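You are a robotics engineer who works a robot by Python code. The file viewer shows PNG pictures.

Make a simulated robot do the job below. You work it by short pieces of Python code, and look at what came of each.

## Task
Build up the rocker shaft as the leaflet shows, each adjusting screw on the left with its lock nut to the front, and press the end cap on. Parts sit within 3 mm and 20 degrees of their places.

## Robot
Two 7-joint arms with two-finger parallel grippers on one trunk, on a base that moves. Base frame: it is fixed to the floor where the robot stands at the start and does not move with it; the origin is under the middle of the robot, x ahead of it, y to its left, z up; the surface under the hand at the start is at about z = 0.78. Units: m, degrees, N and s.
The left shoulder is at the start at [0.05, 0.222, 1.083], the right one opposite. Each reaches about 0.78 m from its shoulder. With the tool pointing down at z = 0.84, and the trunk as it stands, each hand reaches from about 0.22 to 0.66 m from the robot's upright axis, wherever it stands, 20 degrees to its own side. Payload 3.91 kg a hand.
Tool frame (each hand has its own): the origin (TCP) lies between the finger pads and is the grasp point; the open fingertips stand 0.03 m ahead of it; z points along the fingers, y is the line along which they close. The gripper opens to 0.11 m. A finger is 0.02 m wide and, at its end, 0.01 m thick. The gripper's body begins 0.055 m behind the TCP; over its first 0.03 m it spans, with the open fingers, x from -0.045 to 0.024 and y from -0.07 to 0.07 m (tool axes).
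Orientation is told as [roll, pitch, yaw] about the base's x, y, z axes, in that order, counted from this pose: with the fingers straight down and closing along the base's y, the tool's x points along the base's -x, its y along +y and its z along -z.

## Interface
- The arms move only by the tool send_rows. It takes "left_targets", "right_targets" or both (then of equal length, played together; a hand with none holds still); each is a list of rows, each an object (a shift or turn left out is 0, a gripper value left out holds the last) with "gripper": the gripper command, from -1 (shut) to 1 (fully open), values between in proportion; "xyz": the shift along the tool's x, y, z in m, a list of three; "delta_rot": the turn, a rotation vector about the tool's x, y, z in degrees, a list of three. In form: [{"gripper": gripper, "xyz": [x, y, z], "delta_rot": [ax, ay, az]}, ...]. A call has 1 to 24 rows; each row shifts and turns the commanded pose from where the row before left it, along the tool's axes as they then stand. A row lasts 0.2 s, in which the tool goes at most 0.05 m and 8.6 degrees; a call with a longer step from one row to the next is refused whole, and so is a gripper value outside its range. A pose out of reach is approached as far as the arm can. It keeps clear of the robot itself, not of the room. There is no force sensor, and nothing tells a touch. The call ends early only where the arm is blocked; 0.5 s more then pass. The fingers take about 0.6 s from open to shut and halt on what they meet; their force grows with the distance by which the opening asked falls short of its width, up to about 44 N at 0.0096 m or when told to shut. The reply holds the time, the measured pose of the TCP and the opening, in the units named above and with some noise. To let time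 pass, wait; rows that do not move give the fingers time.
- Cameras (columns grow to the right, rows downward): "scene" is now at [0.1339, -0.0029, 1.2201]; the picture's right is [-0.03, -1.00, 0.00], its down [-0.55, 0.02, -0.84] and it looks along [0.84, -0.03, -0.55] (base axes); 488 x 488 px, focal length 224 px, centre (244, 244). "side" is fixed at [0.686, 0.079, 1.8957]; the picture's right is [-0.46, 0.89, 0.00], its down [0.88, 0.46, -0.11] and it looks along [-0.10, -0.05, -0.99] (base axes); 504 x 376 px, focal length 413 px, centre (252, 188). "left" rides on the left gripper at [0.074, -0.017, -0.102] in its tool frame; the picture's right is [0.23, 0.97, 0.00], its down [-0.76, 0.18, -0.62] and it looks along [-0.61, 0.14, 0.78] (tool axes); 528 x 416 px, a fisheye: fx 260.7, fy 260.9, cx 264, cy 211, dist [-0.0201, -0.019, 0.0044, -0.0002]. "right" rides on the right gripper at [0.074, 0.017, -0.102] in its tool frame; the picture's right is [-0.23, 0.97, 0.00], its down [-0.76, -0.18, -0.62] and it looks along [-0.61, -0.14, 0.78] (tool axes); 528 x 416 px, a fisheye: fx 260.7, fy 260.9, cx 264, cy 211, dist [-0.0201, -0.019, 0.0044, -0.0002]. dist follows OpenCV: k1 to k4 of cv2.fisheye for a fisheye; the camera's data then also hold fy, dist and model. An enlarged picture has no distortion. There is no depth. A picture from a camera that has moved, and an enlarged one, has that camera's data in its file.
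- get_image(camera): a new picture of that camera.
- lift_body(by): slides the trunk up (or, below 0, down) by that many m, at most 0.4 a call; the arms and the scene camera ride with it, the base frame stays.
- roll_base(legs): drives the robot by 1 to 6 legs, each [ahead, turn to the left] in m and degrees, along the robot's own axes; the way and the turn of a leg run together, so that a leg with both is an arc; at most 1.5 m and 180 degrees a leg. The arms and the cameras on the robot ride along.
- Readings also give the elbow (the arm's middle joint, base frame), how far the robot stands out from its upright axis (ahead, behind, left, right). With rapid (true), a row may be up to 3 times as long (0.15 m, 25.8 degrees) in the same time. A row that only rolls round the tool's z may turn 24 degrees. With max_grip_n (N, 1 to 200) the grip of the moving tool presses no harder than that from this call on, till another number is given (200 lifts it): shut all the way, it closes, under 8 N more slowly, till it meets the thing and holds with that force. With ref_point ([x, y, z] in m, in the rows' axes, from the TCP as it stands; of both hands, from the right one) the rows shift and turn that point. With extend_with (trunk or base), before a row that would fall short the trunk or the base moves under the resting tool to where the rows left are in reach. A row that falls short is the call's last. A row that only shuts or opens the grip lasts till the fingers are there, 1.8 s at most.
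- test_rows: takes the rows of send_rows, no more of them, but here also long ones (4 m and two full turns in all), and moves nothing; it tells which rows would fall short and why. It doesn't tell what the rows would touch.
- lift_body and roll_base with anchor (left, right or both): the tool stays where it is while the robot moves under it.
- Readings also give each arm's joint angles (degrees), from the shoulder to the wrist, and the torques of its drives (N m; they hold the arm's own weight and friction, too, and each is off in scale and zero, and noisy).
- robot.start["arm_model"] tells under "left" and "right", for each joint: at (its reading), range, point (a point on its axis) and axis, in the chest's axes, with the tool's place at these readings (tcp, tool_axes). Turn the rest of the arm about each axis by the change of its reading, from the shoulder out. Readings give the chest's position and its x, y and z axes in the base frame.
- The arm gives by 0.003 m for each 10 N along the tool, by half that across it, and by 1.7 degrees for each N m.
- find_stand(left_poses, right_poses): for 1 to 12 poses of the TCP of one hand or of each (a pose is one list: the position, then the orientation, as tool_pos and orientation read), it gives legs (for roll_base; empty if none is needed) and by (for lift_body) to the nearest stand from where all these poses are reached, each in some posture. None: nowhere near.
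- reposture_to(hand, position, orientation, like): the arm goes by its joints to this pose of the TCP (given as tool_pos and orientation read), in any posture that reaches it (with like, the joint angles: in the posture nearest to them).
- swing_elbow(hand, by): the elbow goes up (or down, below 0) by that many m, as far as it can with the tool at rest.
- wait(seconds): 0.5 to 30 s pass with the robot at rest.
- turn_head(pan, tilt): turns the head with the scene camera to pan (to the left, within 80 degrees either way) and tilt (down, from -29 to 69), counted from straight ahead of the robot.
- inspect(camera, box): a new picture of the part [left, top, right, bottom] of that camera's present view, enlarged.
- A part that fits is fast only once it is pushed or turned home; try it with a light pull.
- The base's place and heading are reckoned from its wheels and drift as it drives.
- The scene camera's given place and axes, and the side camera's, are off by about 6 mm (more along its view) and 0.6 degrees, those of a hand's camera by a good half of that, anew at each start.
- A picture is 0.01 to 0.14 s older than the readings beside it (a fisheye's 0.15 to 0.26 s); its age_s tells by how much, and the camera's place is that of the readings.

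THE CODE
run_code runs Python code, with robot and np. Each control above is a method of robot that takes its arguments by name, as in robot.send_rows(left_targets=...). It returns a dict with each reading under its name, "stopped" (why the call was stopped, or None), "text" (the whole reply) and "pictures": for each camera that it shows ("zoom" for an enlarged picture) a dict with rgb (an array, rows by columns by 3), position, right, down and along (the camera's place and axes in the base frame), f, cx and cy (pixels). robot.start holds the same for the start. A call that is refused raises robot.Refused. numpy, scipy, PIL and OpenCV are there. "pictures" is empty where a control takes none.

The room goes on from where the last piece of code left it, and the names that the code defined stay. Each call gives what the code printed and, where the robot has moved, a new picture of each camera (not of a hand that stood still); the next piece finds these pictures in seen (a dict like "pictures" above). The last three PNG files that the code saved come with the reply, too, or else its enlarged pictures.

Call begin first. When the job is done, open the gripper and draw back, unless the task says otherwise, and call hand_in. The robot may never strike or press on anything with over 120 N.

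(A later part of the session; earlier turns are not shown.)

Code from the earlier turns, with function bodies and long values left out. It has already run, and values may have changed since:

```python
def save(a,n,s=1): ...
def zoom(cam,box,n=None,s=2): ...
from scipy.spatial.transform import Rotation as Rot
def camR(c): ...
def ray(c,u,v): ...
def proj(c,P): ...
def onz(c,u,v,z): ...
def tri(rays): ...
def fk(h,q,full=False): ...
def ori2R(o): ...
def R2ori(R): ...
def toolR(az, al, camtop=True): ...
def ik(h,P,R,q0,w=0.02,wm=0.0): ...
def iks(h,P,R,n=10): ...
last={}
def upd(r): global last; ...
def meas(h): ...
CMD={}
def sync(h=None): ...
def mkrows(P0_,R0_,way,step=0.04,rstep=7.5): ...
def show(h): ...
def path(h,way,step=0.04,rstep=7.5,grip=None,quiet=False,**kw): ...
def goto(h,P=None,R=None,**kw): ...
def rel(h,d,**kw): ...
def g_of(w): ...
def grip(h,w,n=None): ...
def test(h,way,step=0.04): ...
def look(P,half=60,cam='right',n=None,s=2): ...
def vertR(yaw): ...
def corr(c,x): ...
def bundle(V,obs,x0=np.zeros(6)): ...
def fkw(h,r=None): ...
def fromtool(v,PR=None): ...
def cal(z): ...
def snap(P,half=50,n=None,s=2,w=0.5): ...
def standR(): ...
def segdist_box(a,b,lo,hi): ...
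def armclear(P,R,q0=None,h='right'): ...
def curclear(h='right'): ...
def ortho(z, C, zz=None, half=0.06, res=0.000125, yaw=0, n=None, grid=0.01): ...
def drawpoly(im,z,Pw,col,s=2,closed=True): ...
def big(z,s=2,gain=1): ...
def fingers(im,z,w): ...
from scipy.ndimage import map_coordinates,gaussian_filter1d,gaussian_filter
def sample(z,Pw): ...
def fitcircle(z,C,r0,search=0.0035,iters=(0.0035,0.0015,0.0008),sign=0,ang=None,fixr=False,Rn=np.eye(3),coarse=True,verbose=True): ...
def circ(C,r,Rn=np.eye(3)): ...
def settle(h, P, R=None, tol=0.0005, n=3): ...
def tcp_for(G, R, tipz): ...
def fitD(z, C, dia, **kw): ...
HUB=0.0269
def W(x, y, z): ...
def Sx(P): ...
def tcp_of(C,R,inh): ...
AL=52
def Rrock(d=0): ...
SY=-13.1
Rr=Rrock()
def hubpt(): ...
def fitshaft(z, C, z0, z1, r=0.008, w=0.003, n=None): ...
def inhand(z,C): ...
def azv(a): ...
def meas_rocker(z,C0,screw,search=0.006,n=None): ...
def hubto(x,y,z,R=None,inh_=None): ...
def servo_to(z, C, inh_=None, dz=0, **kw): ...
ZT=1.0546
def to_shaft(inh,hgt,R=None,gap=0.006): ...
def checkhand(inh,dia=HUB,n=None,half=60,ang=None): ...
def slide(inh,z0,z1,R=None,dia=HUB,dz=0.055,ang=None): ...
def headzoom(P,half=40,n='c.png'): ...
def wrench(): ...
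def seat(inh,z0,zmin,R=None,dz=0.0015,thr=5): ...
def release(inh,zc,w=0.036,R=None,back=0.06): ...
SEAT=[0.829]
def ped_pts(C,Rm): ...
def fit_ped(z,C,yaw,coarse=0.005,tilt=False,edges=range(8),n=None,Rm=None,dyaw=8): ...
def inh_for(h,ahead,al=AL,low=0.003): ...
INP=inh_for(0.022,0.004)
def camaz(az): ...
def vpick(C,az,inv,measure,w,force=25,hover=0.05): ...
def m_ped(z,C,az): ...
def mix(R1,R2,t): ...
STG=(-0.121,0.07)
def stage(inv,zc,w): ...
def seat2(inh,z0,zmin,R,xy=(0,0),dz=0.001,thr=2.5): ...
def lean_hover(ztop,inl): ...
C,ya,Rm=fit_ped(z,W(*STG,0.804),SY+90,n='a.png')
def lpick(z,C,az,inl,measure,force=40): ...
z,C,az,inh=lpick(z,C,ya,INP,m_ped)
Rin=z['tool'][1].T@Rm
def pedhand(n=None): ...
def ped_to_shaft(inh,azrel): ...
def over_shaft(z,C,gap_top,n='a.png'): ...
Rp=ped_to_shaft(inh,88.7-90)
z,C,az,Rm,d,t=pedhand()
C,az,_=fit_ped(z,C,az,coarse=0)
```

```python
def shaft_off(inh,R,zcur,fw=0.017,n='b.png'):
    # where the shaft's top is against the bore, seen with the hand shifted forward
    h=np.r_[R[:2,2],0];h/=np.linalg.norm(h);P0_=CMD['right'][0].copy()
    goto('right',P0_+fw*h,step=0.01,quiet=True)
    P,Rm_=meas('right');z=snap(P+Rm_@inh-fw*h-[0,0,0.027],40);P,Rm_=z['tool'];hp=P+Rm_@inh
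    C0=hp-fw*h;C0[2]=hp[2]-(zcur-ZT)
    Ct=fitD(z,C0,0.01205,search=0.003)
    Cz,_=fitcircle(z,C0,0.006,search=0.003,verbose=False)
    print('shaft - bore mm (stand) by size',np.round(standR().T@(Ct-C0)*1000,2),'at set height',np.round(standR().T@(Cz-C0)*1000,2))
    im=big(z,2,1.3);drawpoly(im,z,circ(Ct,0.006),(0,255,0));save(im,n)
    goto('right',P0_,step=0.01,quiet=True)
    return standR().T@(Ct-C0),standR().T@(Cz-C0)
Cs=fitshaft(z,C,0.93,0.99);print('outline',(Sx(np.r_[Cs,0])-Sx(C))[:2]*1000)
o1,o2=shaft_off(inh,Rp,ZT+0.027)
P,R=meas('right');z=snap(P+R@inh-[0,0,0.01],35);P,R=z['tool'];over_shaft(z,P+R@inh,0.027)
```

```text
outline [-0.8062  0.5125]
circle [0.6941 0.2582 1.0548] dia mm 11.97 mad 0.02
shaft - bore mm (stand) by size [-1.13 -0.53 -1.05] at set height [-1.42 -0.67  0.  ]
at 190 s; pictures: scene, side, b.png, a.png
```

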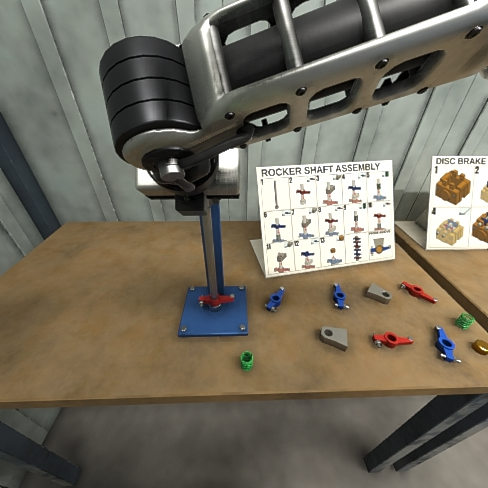

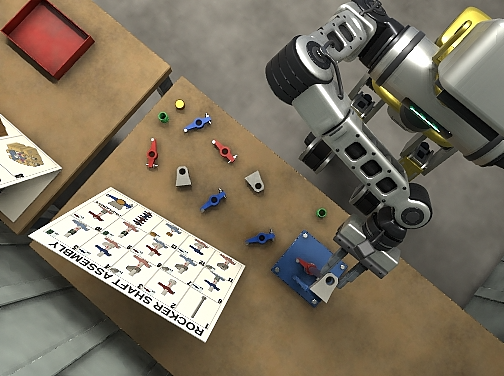

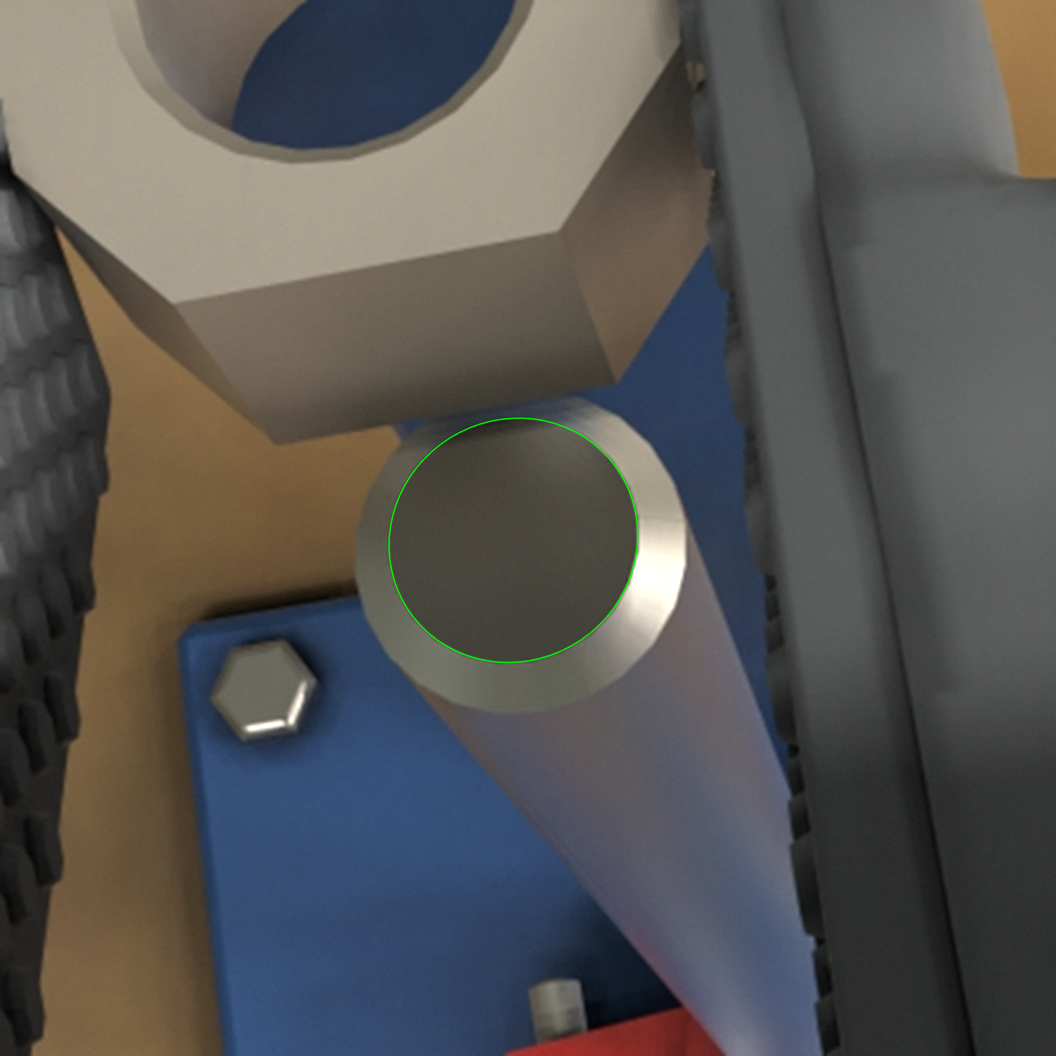

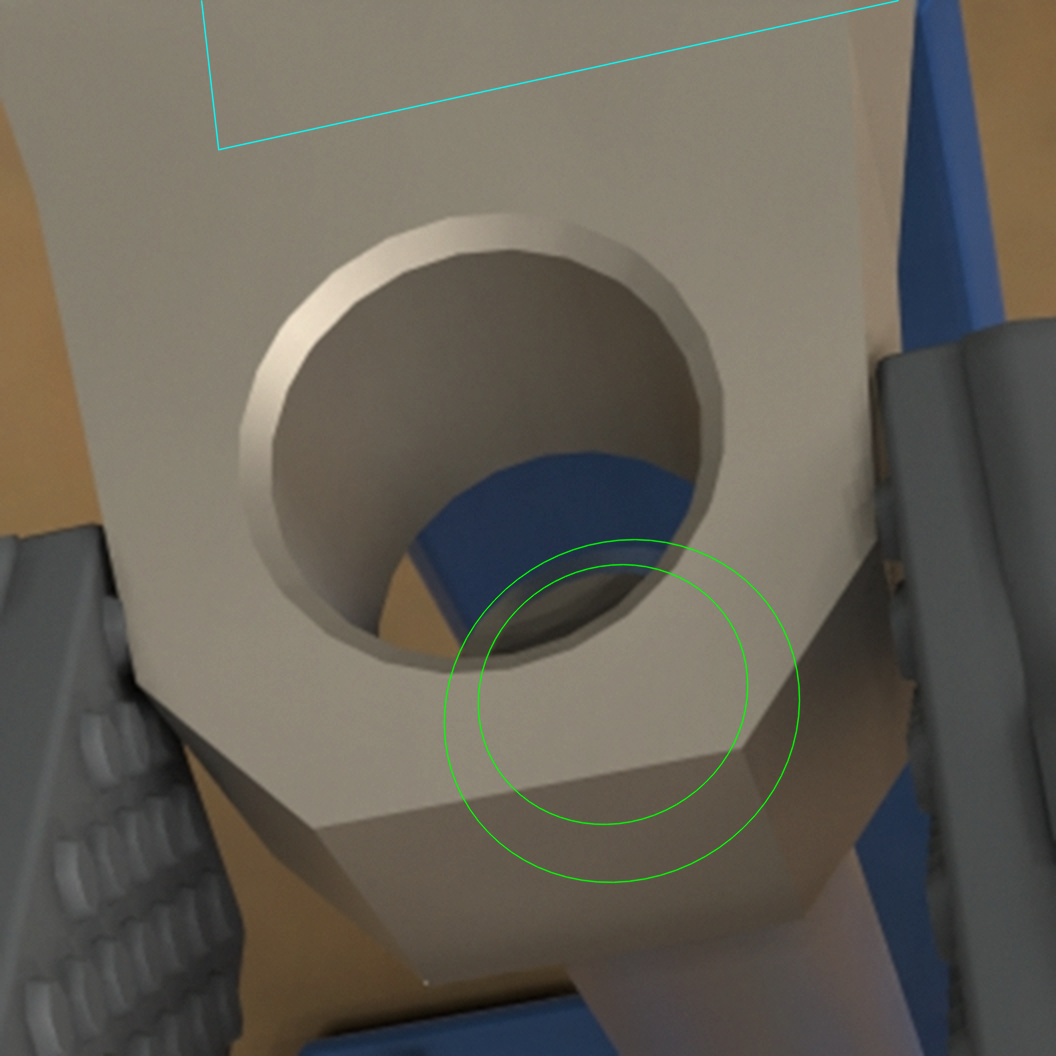

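```python
def force_since(t0):
    J,t=wrench();return -np.linalg.lstsq(J.T,t-t0,rcond=None)[0]
def ped_down(levels,xy,step):
    for zz in levels:
        t0=np.array(last['right_joint torques'])
        path('right',[hubto(*xy,zz,Rp,inh)],step=step,quiet=True);print('z %.4f'%zz,end=' ')
        z,C,az,Rm,d,t=pedhand('a.png');F=force_since(t0)
        ez=(meas('right')[0][2]-CMD['right'][0][2])*1000
        print('   dF',np.round(F,1),'meas-cmd z %.1f'%ez,'q',last['right_joint angles'])
        if d>1.5 or t>3.5 or ez>4.5 or F[2]>9: print('CHECK');return False
    return True
xy=(-0.0007,-0.0002)
ped_down((1.078,1.074,1.069,1.062,1.055,1.045),xy,0.003)
```

```text
z 1.0780 ped [0.0005 0.0008 1.0808] roll,pitch,yaw (stand) [1.2 0.9 0.5] mad px 0.19 in hand mm [11.2  1.  24.5]
   shift mm [ 0.  0. -0.] turn [0.2 0.3 0.2] open 0.0283 torques [11.61, 2.51, 6.22, -3.12, -1.07, 0.27, -0.1]
   dF [-0.5 -0.6  0.2] meas-cmd z 2.8 q [130.8, 3.2, -104.6, 102.9, -104.8, 76.5, 101.5]
z 1.0740 ped [-0.0014 -0.0007  1.0757] roll,pitch,yaw (stand) [1.1 0.9 0.5] mad px 0.17 in hand mm [11.2  1.1 24.4]
   shift mm [ 0.   0.  -0.1] turn [0.1 0.3 0.2] open 0.0283 torques [11.41, 2.96, 6.54, -3.52, -1.03, 0.3, -0.12]
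   dF [-0.8 -0.2 -0.3] meas-cmd z 1.7 q [130.4, 3.0, -104.9, 103.4, -105.4, 76.5, 102.3]
z 1.0690 ped [-0.0012  0.0003  1.0702] roll,pitch,yaw (stand) [1.  1.8 0.4] mad px 0.20 in hand mm [11.4  1.1 24.2]
   shift mm [ 0.1  0.1 -0.3] turn [0.4 1.  0.2] open 0.0283 torques [10.97, 2.18, 6.86, -3.24, -1.13, -0.29, -0.09]
   dF [-0.3 -2.4  1.1] meas-cmd z 1.0 q [130.0, 2.7, -105.4, 103.7, -105.9, 76.5, 103.1]
z 1.0620 ped [-0.0012 -0.0008  1.0634] roll,pitch,yaw (stand) [1.1 1.9 0.4] mad px 0.23 in hand mm [11.3  1.1 24.3]
   shift mm [ 0.1  0.1 -0.2] turn [0.4 1.  0.2] open 0.0283 torques [11.83, 3.03, 6.76, -3.26, -1.16, 0.12, -0.15]
   dF [ 1.3  2.7 -2. ] meas-cmd z 1.3 q [129.4, 2.6, -105.9, 104.4, -106.9, 76.2, 104.2]
z 1.0550 ped [-0.0011  0.0001  1.058 ] roll,pitch,yaw (stand) [1.  1.8 0.2] mad px 0.19 in hand mm [11.3  1.1 24.4]
   shift mm [ 0.1  0.1 -0.1] turn [0.2 1.1 0.2] open 0.0283 torques [11.1, 2.06, 6.06, -3.72, -1.36, -0.24, -0.09]
   dF [-3.7 -3.1  2.7] meas-cmd z 2.9 q [129.5, 2.1, -107.1, 104.7, -107.3, 75.4, 105.4]
z 1.0450 ped [-0.0021  0.0005  1.0461] roll,pitch,yaw (stand) [1.1 2.2 0.3] mad px 0.24 in hand mm [11.5  1.2 24. ]
   shift mm [ 0.3  0.2 -0.5] turn [0.4 1.4 0.2] open 0.0283 torques [11.38, 2.57, 5.57, -3.71, -1.26, 0.38, -0.07]
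   dF [ 0.7  2.5 -0.6] meas-cmd z 0.6 q [128.6, 1.9, -107.9, 105.5, -108.6, 75.1, 106.7]
at 198 s; pictures: scene, right, side, a.png
```

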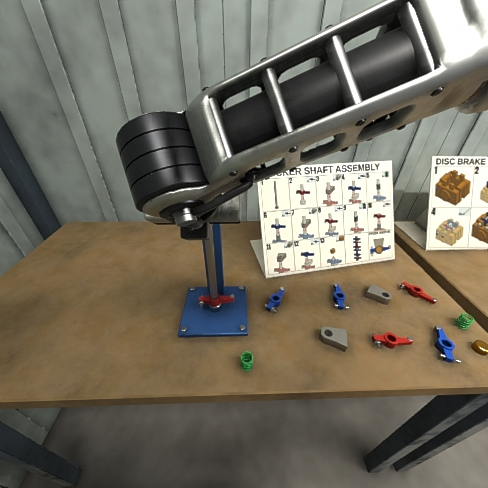

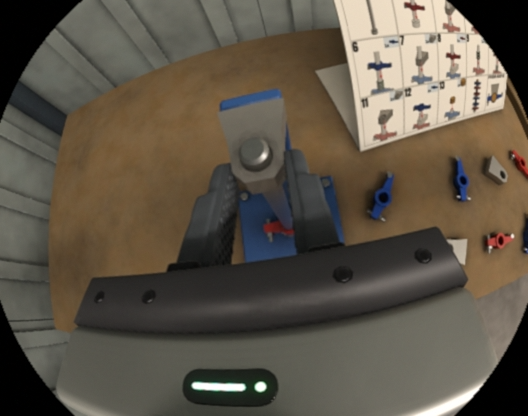

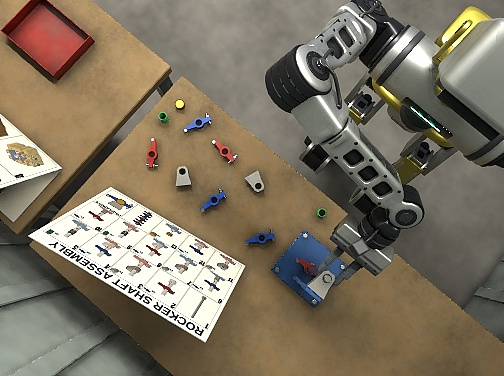

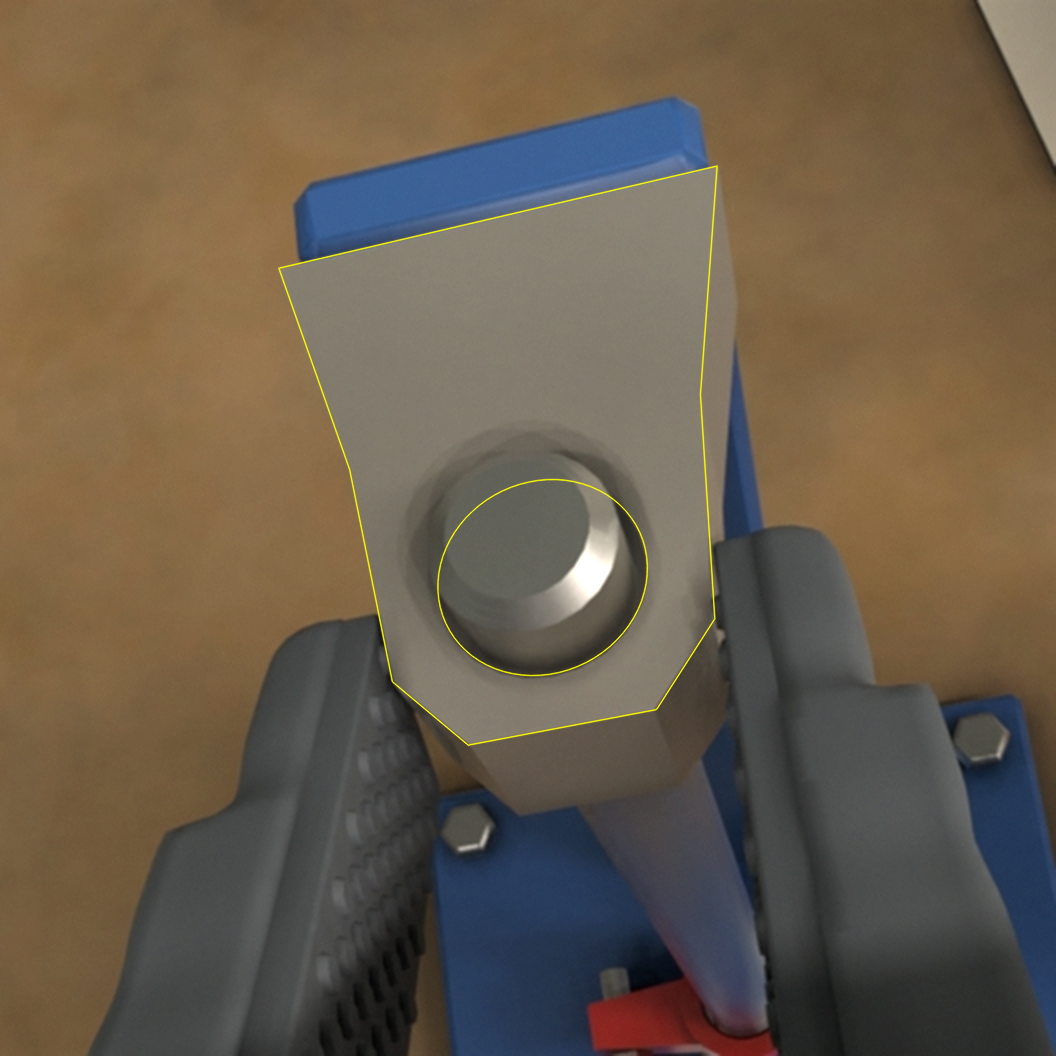

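```python
test('right',[hubto(*xy,zz,Rp,inh) for zz in (1.0,0.95,0.9,0.85)])
ok=ped_down((1.02,0.98,0.94,0.90,0.856),xy,0.007)
if ok: zs_=seat2(inh,0.856,0.846,Rp,xy,thr=4)
```

```text
every row is in reach
z 1.0200 ped [-0.0004 -0.0008  1.0233] roll,pitch,yaw (stand) [0.9 1.7 0.2] mad px 0.20 in hand mm [11.3  1.1 24.4]
   shift mm [ 0.1  0.1 -0.1] turn [0.2 1.1 0.1] open 0.0283 torques [11.25, 1.63, 7.12, -2.77, -1.12, -0.23, -0.05]
   dF [ 3.7 -1.8 -0.8] meas-cmd z 3.2 q [126.3, 0.6, -109.9, 106.5, -111.8, 75.0, 110.2]
z 0.9800 ped [-0.0018 -0.0009  0.9809] roll,pitch,yaw (stand) [0.9 1.9 0.4] mad px 0.26 in hand mm [11.3  1.1 24.4]
   shift mm [ 0.1  0.1 -0.1] turn [0.1 1.2 0.1] open 0.0283 torques [11.73, 2.31, 7.08, -2.55, -0.92, 0.24, -0.09]
   dF [ 1.8  2.7 -1.8] meas-cmd z 0.8 q [122.8, -1.5, -114.0, 107.7, -116.8, 73.7, 115.7]
z 0.9400 ped [-0.0021 -0.0013  0.9409] roll,pitch,yaw (stand) [ 0.6  1.8 -0.1] mad px 0.23 in hand mm [11.4  1.1 24.3]
   shift mm [ 0.2  0.1 -0.2] turn [-0.   1.2 -0.1] open 0.0283 torques [11.96, 0.5, 7.39, -1.46, -0.89, -0.06, -0.06]
   dF [ 3.6 -1.  -0.5] meas-cmd z 0.7 q [118.2, -3.8, -117.4, 107.6, -122.2, 74.0, 120.4]
z 0.9000 ped [-0.0015 -0.0006  0.9004] roll,pitch,yaw (stand) [0.8 1.8 0.2] mad px 0.16 in hand mm [11.3  1.1 24.4]
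   shift mm [ 0.1  0.1 -0.1] turn [ 0.1  1.1 -0.1] open 0.0283 torques [12.6, 2.43, 6.35, -1.73, -0.9, 0.59, -0.11]
   dF [-0.7  4.3 -1.5] meas-cmd z 0.3 q [113.7, -6.2, -121.8, 106.5, -127.2, 73.1, 124.9]
z 0.8560 ped [-0.0026 -0.0007  0.8553] roll,pitch,yaw (stand) [0.9 1.7 0.5] mad px 0.18 in hand mm [11.4  1.1 24.3]
   shift mm [ 0.2  0.1 -0.2] turn [-0.   1.2 -0. ] open 0.0283 torques [12.35, 1.88, 4.56, -0.99, -0.14, 0.89, -0.12]
   dF [1.8 3.1 1. ] meas-cmd z -0.9 q [107.9, -8.7, -126.5, 104.2, -132.9, 72.7, 129.3]
seat [(0.855, 0.1), (0.854, 1.3), (0.853, -3.2), (0.852, -0.5), (0.851, -0.7), (0.85, 0.2), (0.849, 2.4), (0.848, 6.9)]
at 215 s; pictures: scene, right, side, a.png
```

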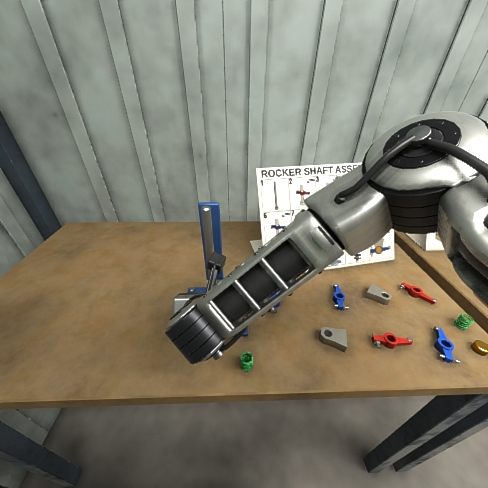

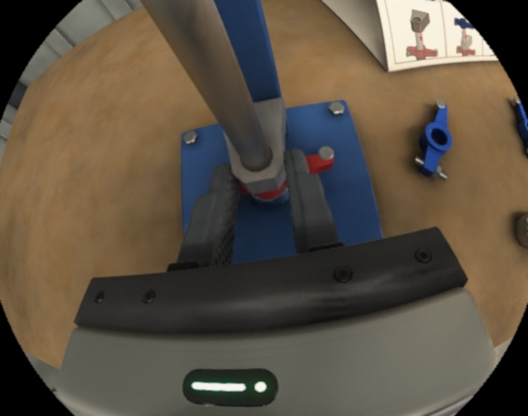

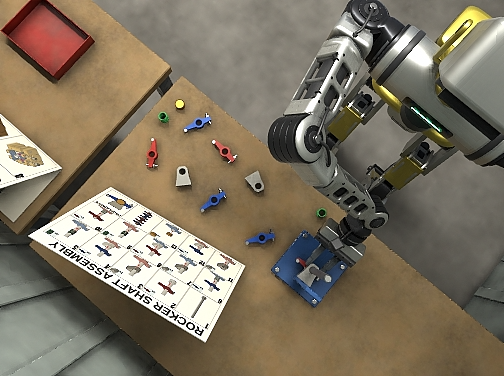

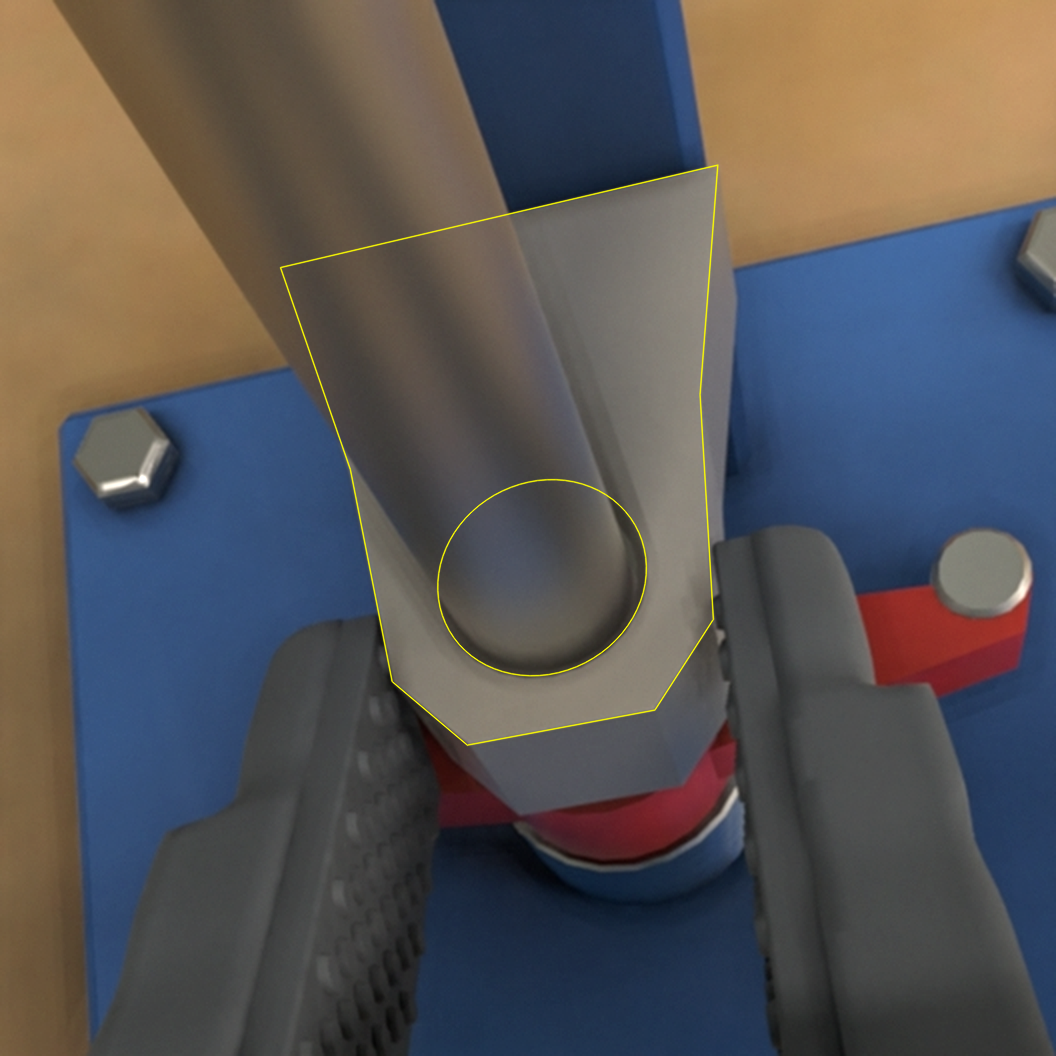

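```python
def release2(inh,zc,w,R,xy=(0,0),back=0.05):
    path('right',[hubto(*xy,zc,R,inh)],quiet=True)
    grip('right',w)
    h=np.r_[R[:2,2],0];h/=np.linalg.norm(h);P=CMD['right'][0]
    path('right',[(P+[0,0,0.012]-0.008*h,R),(P+[0,0,0.03]-back*h,R)],step=0.012)
SEAT.append(0.850)
release2(inh,0.850,0.042,Rp,xy)
z=snap(W(0.005,0,0.85),70);C,az,Rm=fit_ped(z,W(0,0,0.85),SY,tilt=True,n='c.png')
def m_rock(z,C,az): return meas_rocker(z,C,az)
INVR=np.array([0.0,0.0006,0.017])
def leave_ped(zt):
    path('right',[hubto(-0.06,-0.05,zt,toolR(SY+20,AL)),hubto(-0.075,-0.13,zt,toolR(SY+50,45)),hubto(-0.07,-0.17,max(zt-0.04,0.90),toolR(SY+90,20))],step=0.03)
leave_ped(0.91)
Cb1=W(0.020,-0.147,0.7995)
path('right',[hubto(-0.0,-0.16,0.88,camaz(SY+141),INVR)],step=0.03);curclear()
z=snap(Cb1,80);C,az=meas_rocker(z,Cb1,SY+141,n='a.png')
```

```text
opening 0.0424
right P [0.6188 0.2737 0.8859] err mm [-0.9 -0.6 -0.3] rot [-0.2 -0.2 -0.1] open 0.0424 q [109.6, -8.6, -120.7, 113.5, -130.6, 82.2, 132.4] chest z 1.0883
ped [-0.0022 -0.0008  0.8514] roll,pitch,yaw (stand) [1.  1.8 0.1] mad px 0.18 in hand mm [19.   0.6 80.4]
right P [0.5858 0.1012 0.9169] err mm [0.2 1.  0.7] rot [-0.  -0.1  0.1] open 0.0424 q [120.1, 40.9, -126.0, 111.3, -60.9, 51.9, -36.9] chest z 1.0867
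right P [0.6573 0.1026 0.8977] err mm [-0.7  1.1  0.7] rot [-0.  -0.1  0.2] open 0.0424 q [111.1, 21.8, -120.1, 88.6, -68.8, 69.8, -84.0] chest z 1.0867
elbow [ 0.4487 -0.0724  1.1795] forearm axis to stand 0.141
circle [0.6847 0.1098 0.7995] dia mm 27.04 mad 0.04
hub [ 0.0233 -0.1461  0.8005] screw dir (stand) 134.9 pad dist 40.3 dia 9.0 in hand mm [-10.5  26.   97.3]
at 224 s; pictures: scene, right, side, c.png, a.png
```

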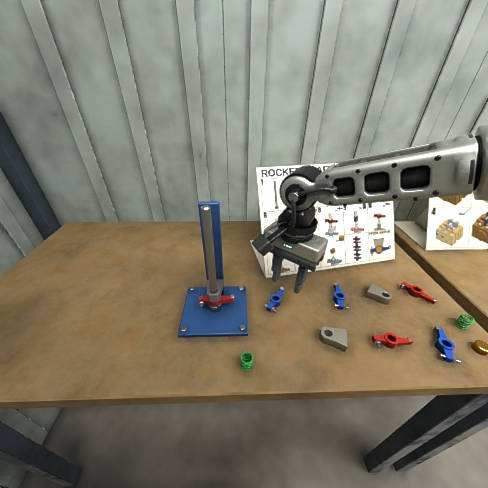

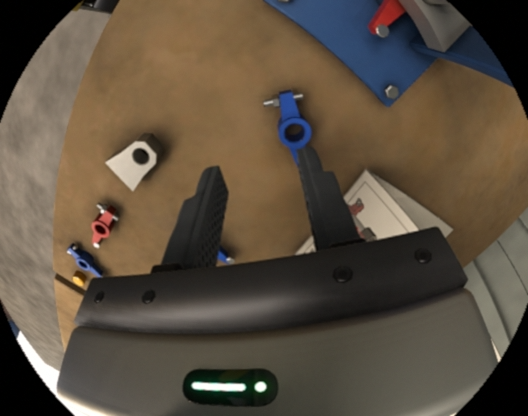

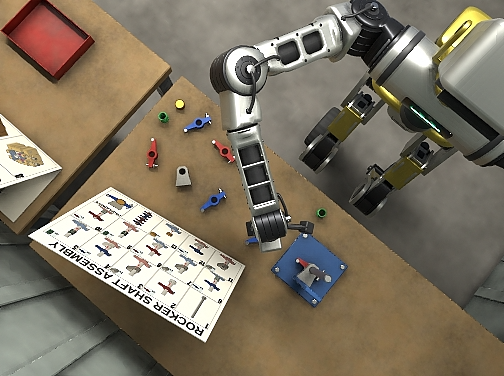

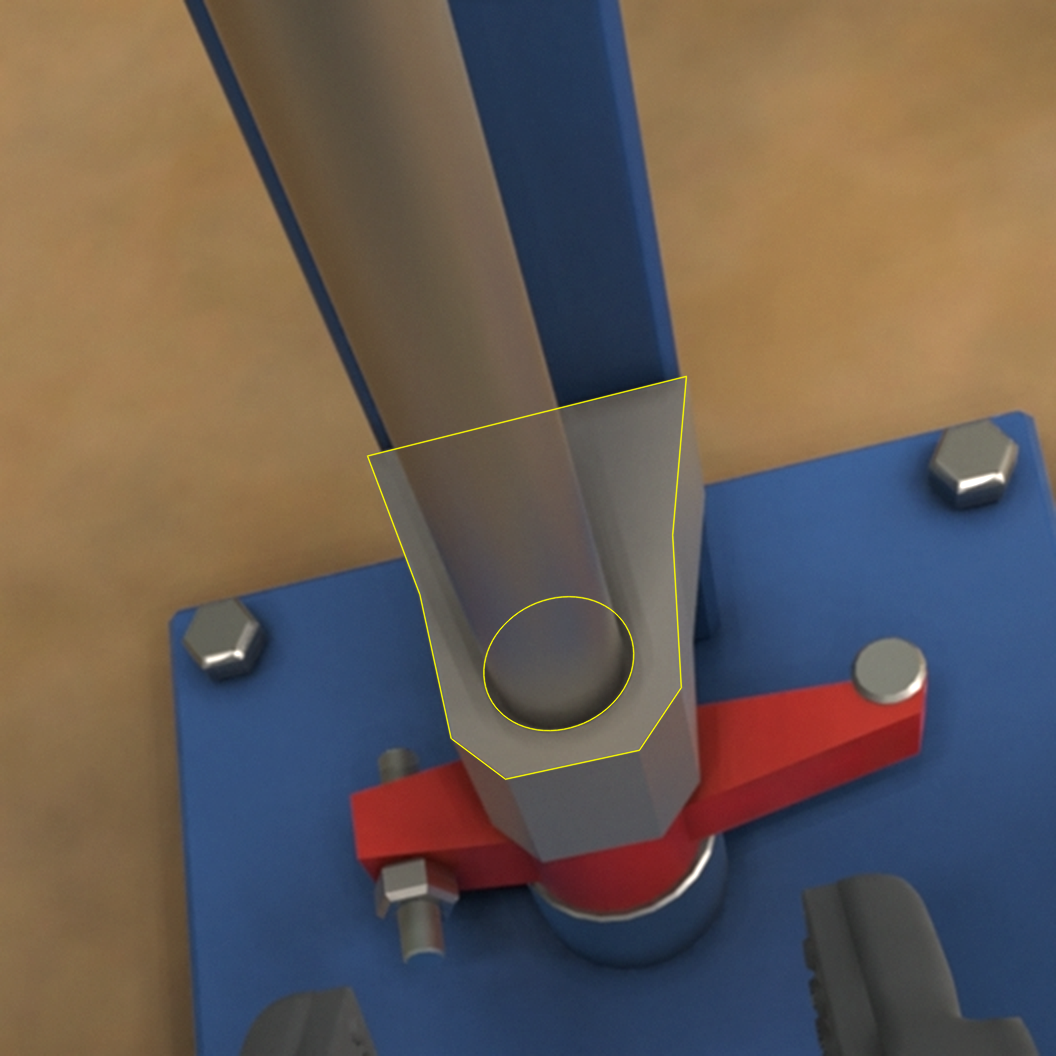

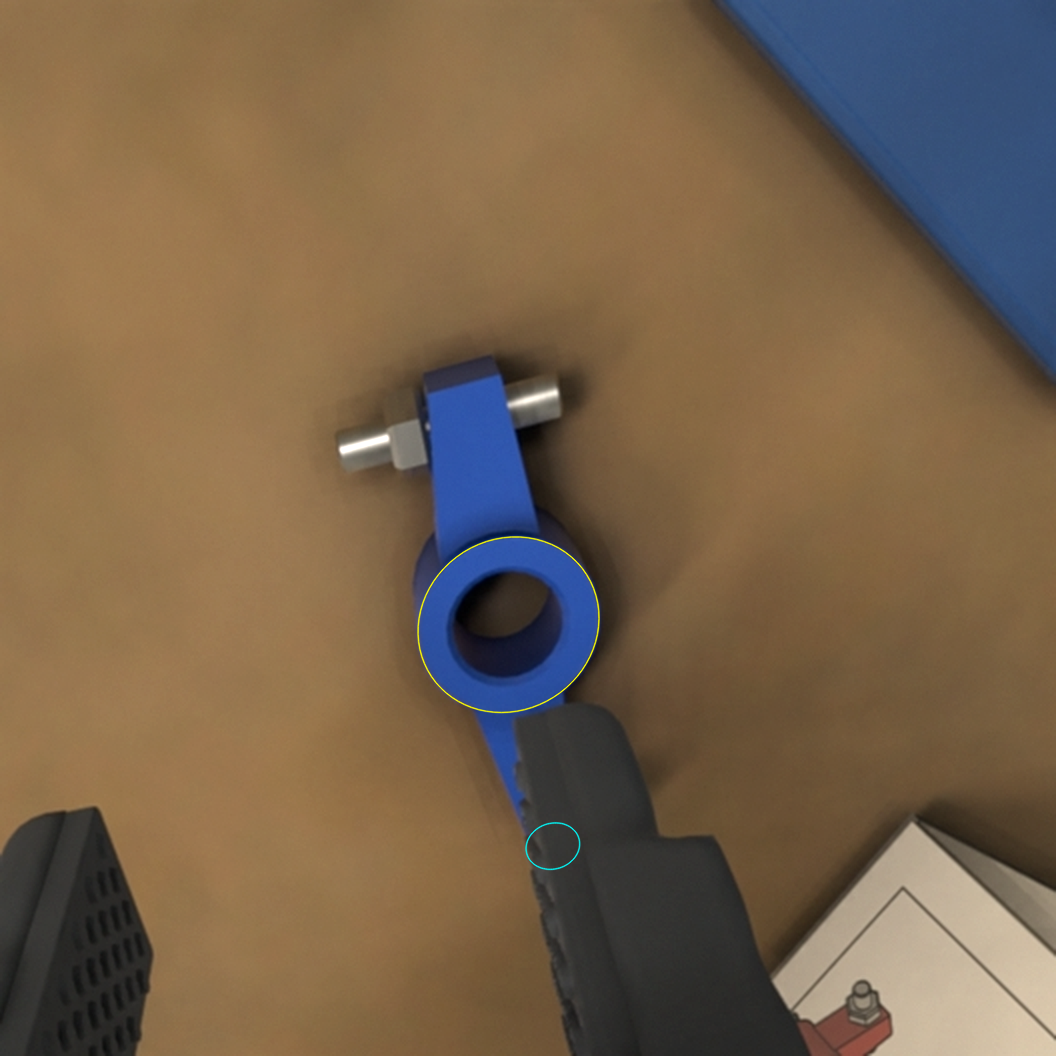

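```python
INH=inh_for(0.018,0.008,low=0.0027);print(INH)
inv,az,zc=vpick(C,SY+141,INVR,m_rock,0.046)
stage(inv,zc,0.046)
lean_hover(0.7995,INH)
z=snap(W(STG[0],STG[1]-0.005,0.80),80);C,az=meas_rocker(z,W(*STG,0.7995),SY+90,n='c.png')
```

```text
[0.0009 0.0006 0.0191]
right P [0.683  0.1112 0.8683] err mm [-0.9  1.5  0.8] rot [-0.2 -0.1  0.2] open 0.0461 q [106.6, 16.5, -121.4, 79.7, -68.3, 68.0, -87.2] chest z 1.085
circle [0.6832 0.111  0.8005] dia mm 26.77 mad 0.03
hub [ 0.0222 -0.1459  0.7997] screw dir (stand) 140.7 pad dist 40.3 dia 9.6 in hand mm [-0.4  0.1 68.6]
circle [0.6836 0.1111 0.7997] dia mm 27.00 mad 0.03
hub [ 0.0221 -0.1451  0.8002] screw dir (stand) 140.4 pad dist 40.9 dia 8.4 in hand mm [ 0.3  2.3 37.8]
right P [0.6842 0.1093 0.8186] err mm [-0.9 -0.9  1.5] rot [-0.2 -0.1 -0.2] open 0.0461 q [101.0, 15.3, -123.2, 77.5, -71.6, 63.6, -86.4] chest z 1.085
opening 0.0265
circle [0.6837 0.1108 0.8002] dia mm 26.80 mad 0.03
hub [ 0.0226 -0.1458  0.7997] screw dir (stand) 139.8 pad dist 40.5 dia 8.6 in hand mm [ 1.2  0.6 18.8]
circle [0.6853 0.1122 0.8297] dia mm 26.89 mad 0.04
hub [ 0.0237 -0.1439  0.8297] screw dir (stand) 139.8 pad dist 40.6 dia 8.6 in hand mm [ 1.2  0.5 18.9]
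slip mm [-0.1 -0.1  0.1] picked at z 0.7983141538319496
right P [0.5914 0.3558 0.82  ] err mm [-0.6  3.5 -3.2] rot [-0.2 -0.1  0. ] open 0.0265 q [103.0, -16.4, -118.5, 79.3, -69.7, 62.0, -3.2] chest z 1.0852
seat [(0.8003, -0.0), (0.7993, 0.6), (0.7983, 0.4), (0.7973, 2.3), (0.7963, 4.3)]
opening 0.0464
right P [0.5867 0.3382 0.8424] err mm [-2.  -0.   1.9] rot [-0.1 -0.1  0. ] open 0.0464 q [91.7, 16.9, -116.7, 106.4, -96.2, 12.6, -0.2] chest z 1.0852
circle [0.5904 0.3522 0.7995] dia mm 26.92 mad 0.03
hub [-0.123   0.0684  0.7996] screw dir (stand) 90.4 pad dist 41.2 dia 8.4 in hand mm [-24.5   0.3  37.9]
at 245 s; pictures: scene, right, side, b.png, a.png, c.png
```

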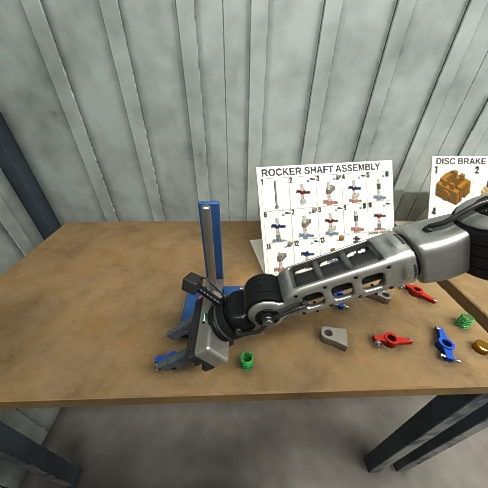

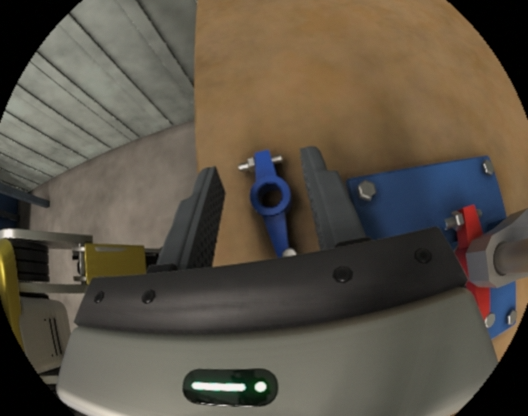

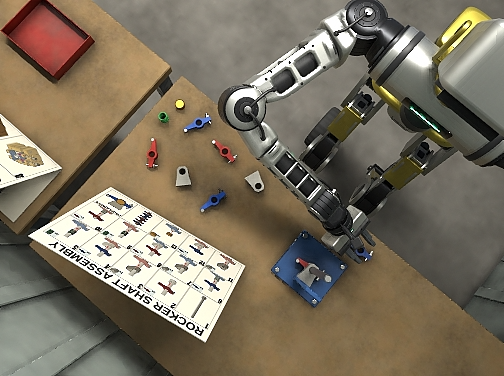

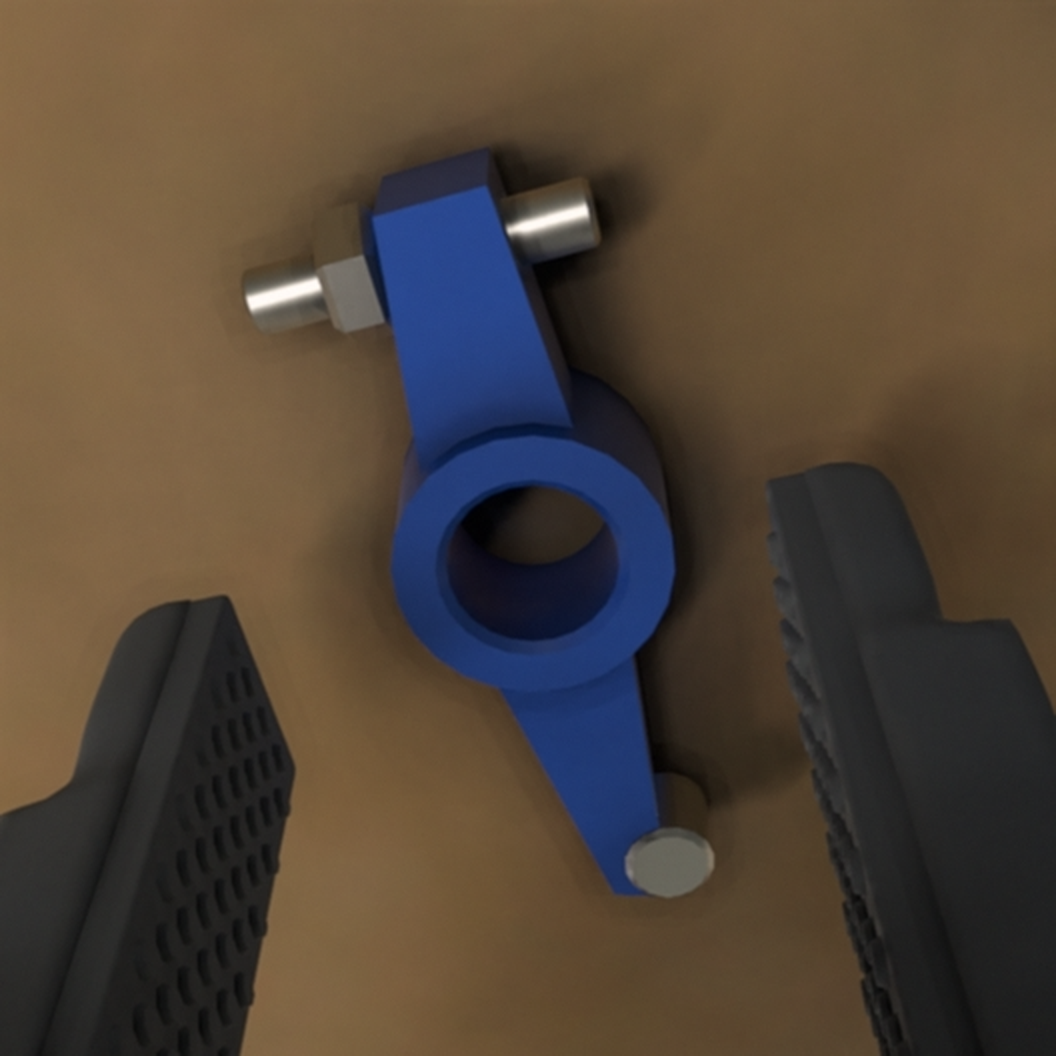

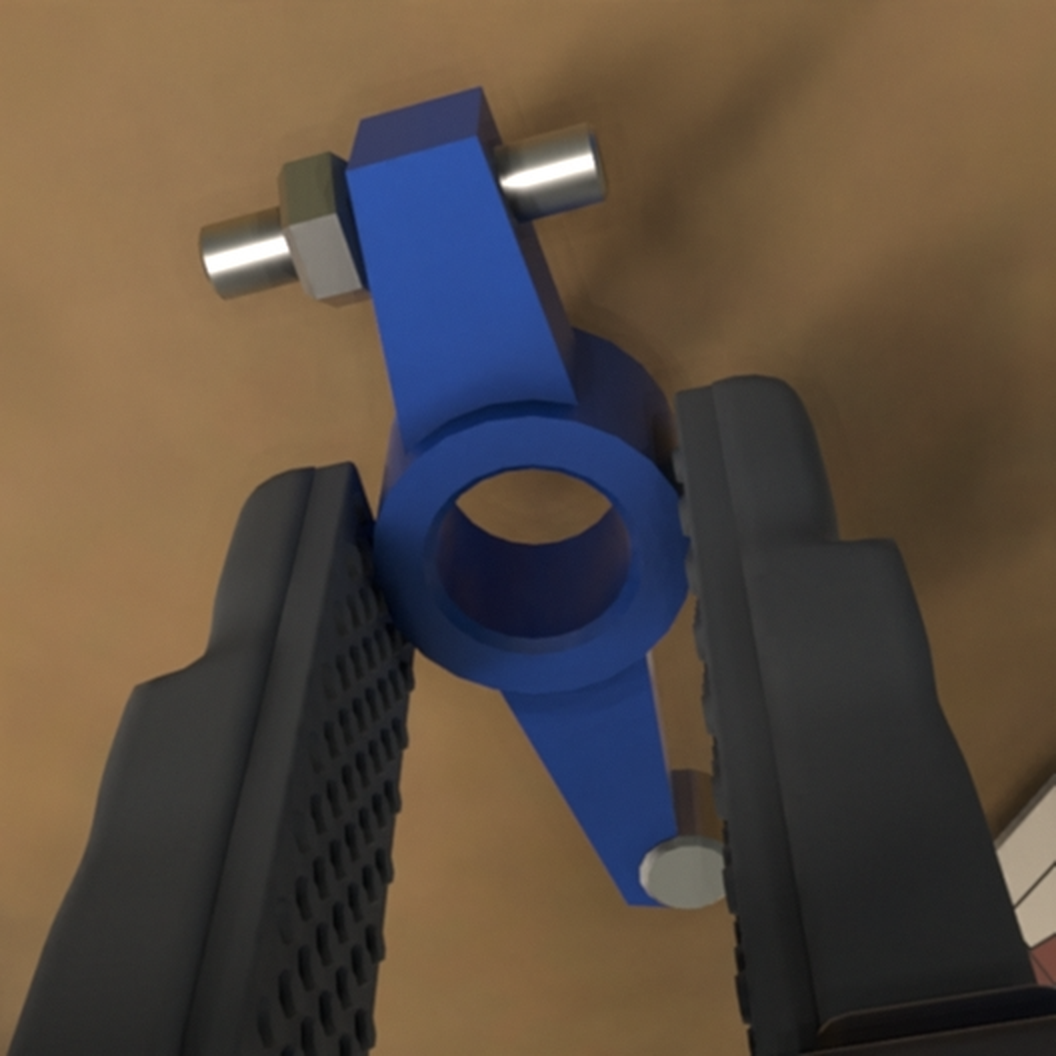

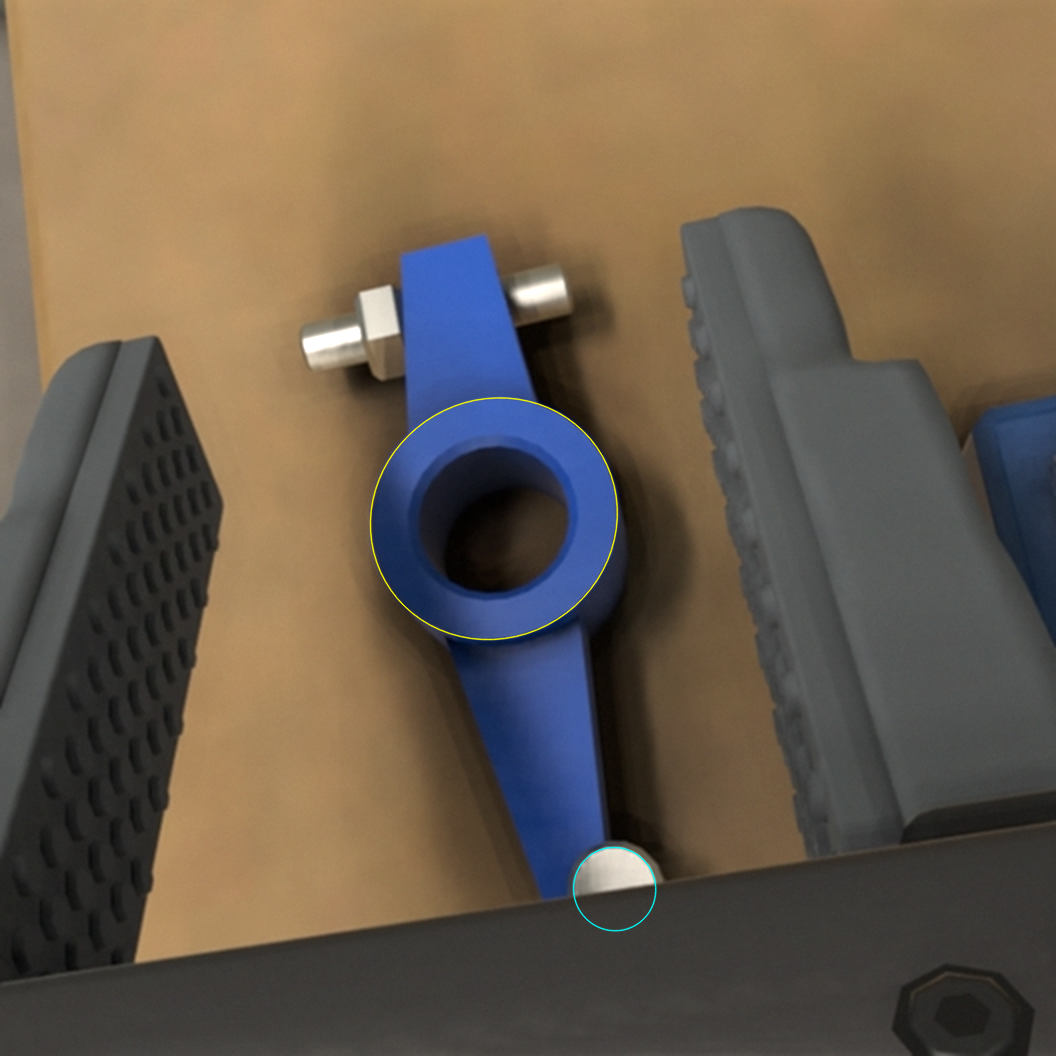

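```python
def arc_off(z,C,gap_top,h,rb=0.0080,n='a.png'):
    o=z['position'];th=np.radians(np.arange(0,360,4.));D=np.stack([np.cos(th),np.sin(th),0*th],1)
    g=np.arange(-0.003,0.00301,0.0002);best=(-1,None)
    def vis(Pw):
        ok=np.ones(len(Pw),bool)
        for zz in (C[2]-0.001,C[2]-h+0.001):
            q=o+(Pw-o)*((zz-o[2])/(Pw[:,2]-o[2]))[:,None];ok&=np.linalg.norm(q[:,:2]-C[:2],axis=1)<rb-0.0003
        return ok
    SC=np.zeros((len(g),len(g)))
    for i,dx in enumerate(g):
        for j,dy in enumerate(g):
            c=C+[dx,dy,-gap_top];Pa=np.r_[c+D*0.006,c+D*0.008-[0,0,0.002]];Dn=np.r_[D,D];m=vis(Pa)
            if m.sum()>8:
                uv=np.round(np.r_[proj(z,Pa[m]+Dn[m]*0.0002),proj(z,Pa[m]-Dn[m]*0.0002)]-0.5).astype(int).clip(0,527)
                v=z['rgb'][uv[:,1],uv[:,0]].astype(float);k=m.sum()
                SC[i,j]=np.sqrt(np.linalg.norm(v[:k]-v[k:],axis=1)).mean()
    i,j=np.unravel_index(gaussian_filter(SC,0.6).argmax(),SC.shape);d=np.array([g[i],g[j],0])
    im=big(z,2,1.3)
    for zz,r in ((0,0.006),(-0.002,0.008)):
        drawpoly(im,z,circ(C+[0,0,zz-gap_top],r),(0,255,0));drawpoly(im,z,circ(C+d+[0,0,zz-gap_top],r),(255,0,255))
    save(im,n);d=standR().T@d;print('shaft - bore mm',np.round(d[:2]*1000,1));return d
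def rock_over():
    to_shaft(inh,0.018,gap=0.005)
    P,R=meas('right');z=snap(P+R@inh,45);P,R=z['tool']
    C=fitD(z,P+R@inh,HUB,search=0.002);print('shift in hand',np.round((inhand(z,C)-inh)*1000,1))
    return arc_off(z,P+R@inh,0.023,0.018)
z,C,az,inh=lpick(z,C,az,INH,m_rock)
d=rock_over()
```

```text
circle [0.5914 0.3507 0.7996] dia mm 26.63 mad 0.03
hub [-0.122   0.0676  0.7982] screw dir (stand) 90.4 pad dist 41.2 dia 8.4 in hand mm [-4.3  1.1 23. ]
opening 0.0262
circle [0.5909 0.3531 0.7982] dia mm 27.41 mad 0.06
hub [-0.1224  0.0683  0.8007] screw dir (stand) 90.4 pad dist 41.3 dia 8.4 in hand mm [ 1.   0.6 18.7]
circle [0.592  0.3538 0.8386] dia mm 26.75 mad 0.04
hub [-0.122   0.0705  0.8379] screw dir (stand) 90.3 pad dist 41.4 dia 8.5 in hand mm [ 0.9  0.6 19. ]
slip mm [-0.2 -0.   0.3]
right P [0.6885 0.2434 1.1097] err mm [-2.2  0.6  1.1] rot [-0.  -0.1  0.1] open 0.0262 q [105.1, 25.5, -85.6, 82.6, -48.7, 58.5, -37.0] chest z 1.089
right P [0.6876 0.2432 1.0916] err mm [-3.1  0.4  3. ] rot [-0.  -0.1  0. ] open 0.0262 q [103.2, 26.1, -86.3, 84.4, -49.9, 56.4, -37.4] chest z 1.089
circle [0.6917 0.2582 1.0806] dia mm 26.88 mad 0.05
shift in hand [-0.  -0.1  0.1]
shaft - bore mm [ 3.3 -1.7]
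at 254 s; pictures: scene, right, side, a.png
```

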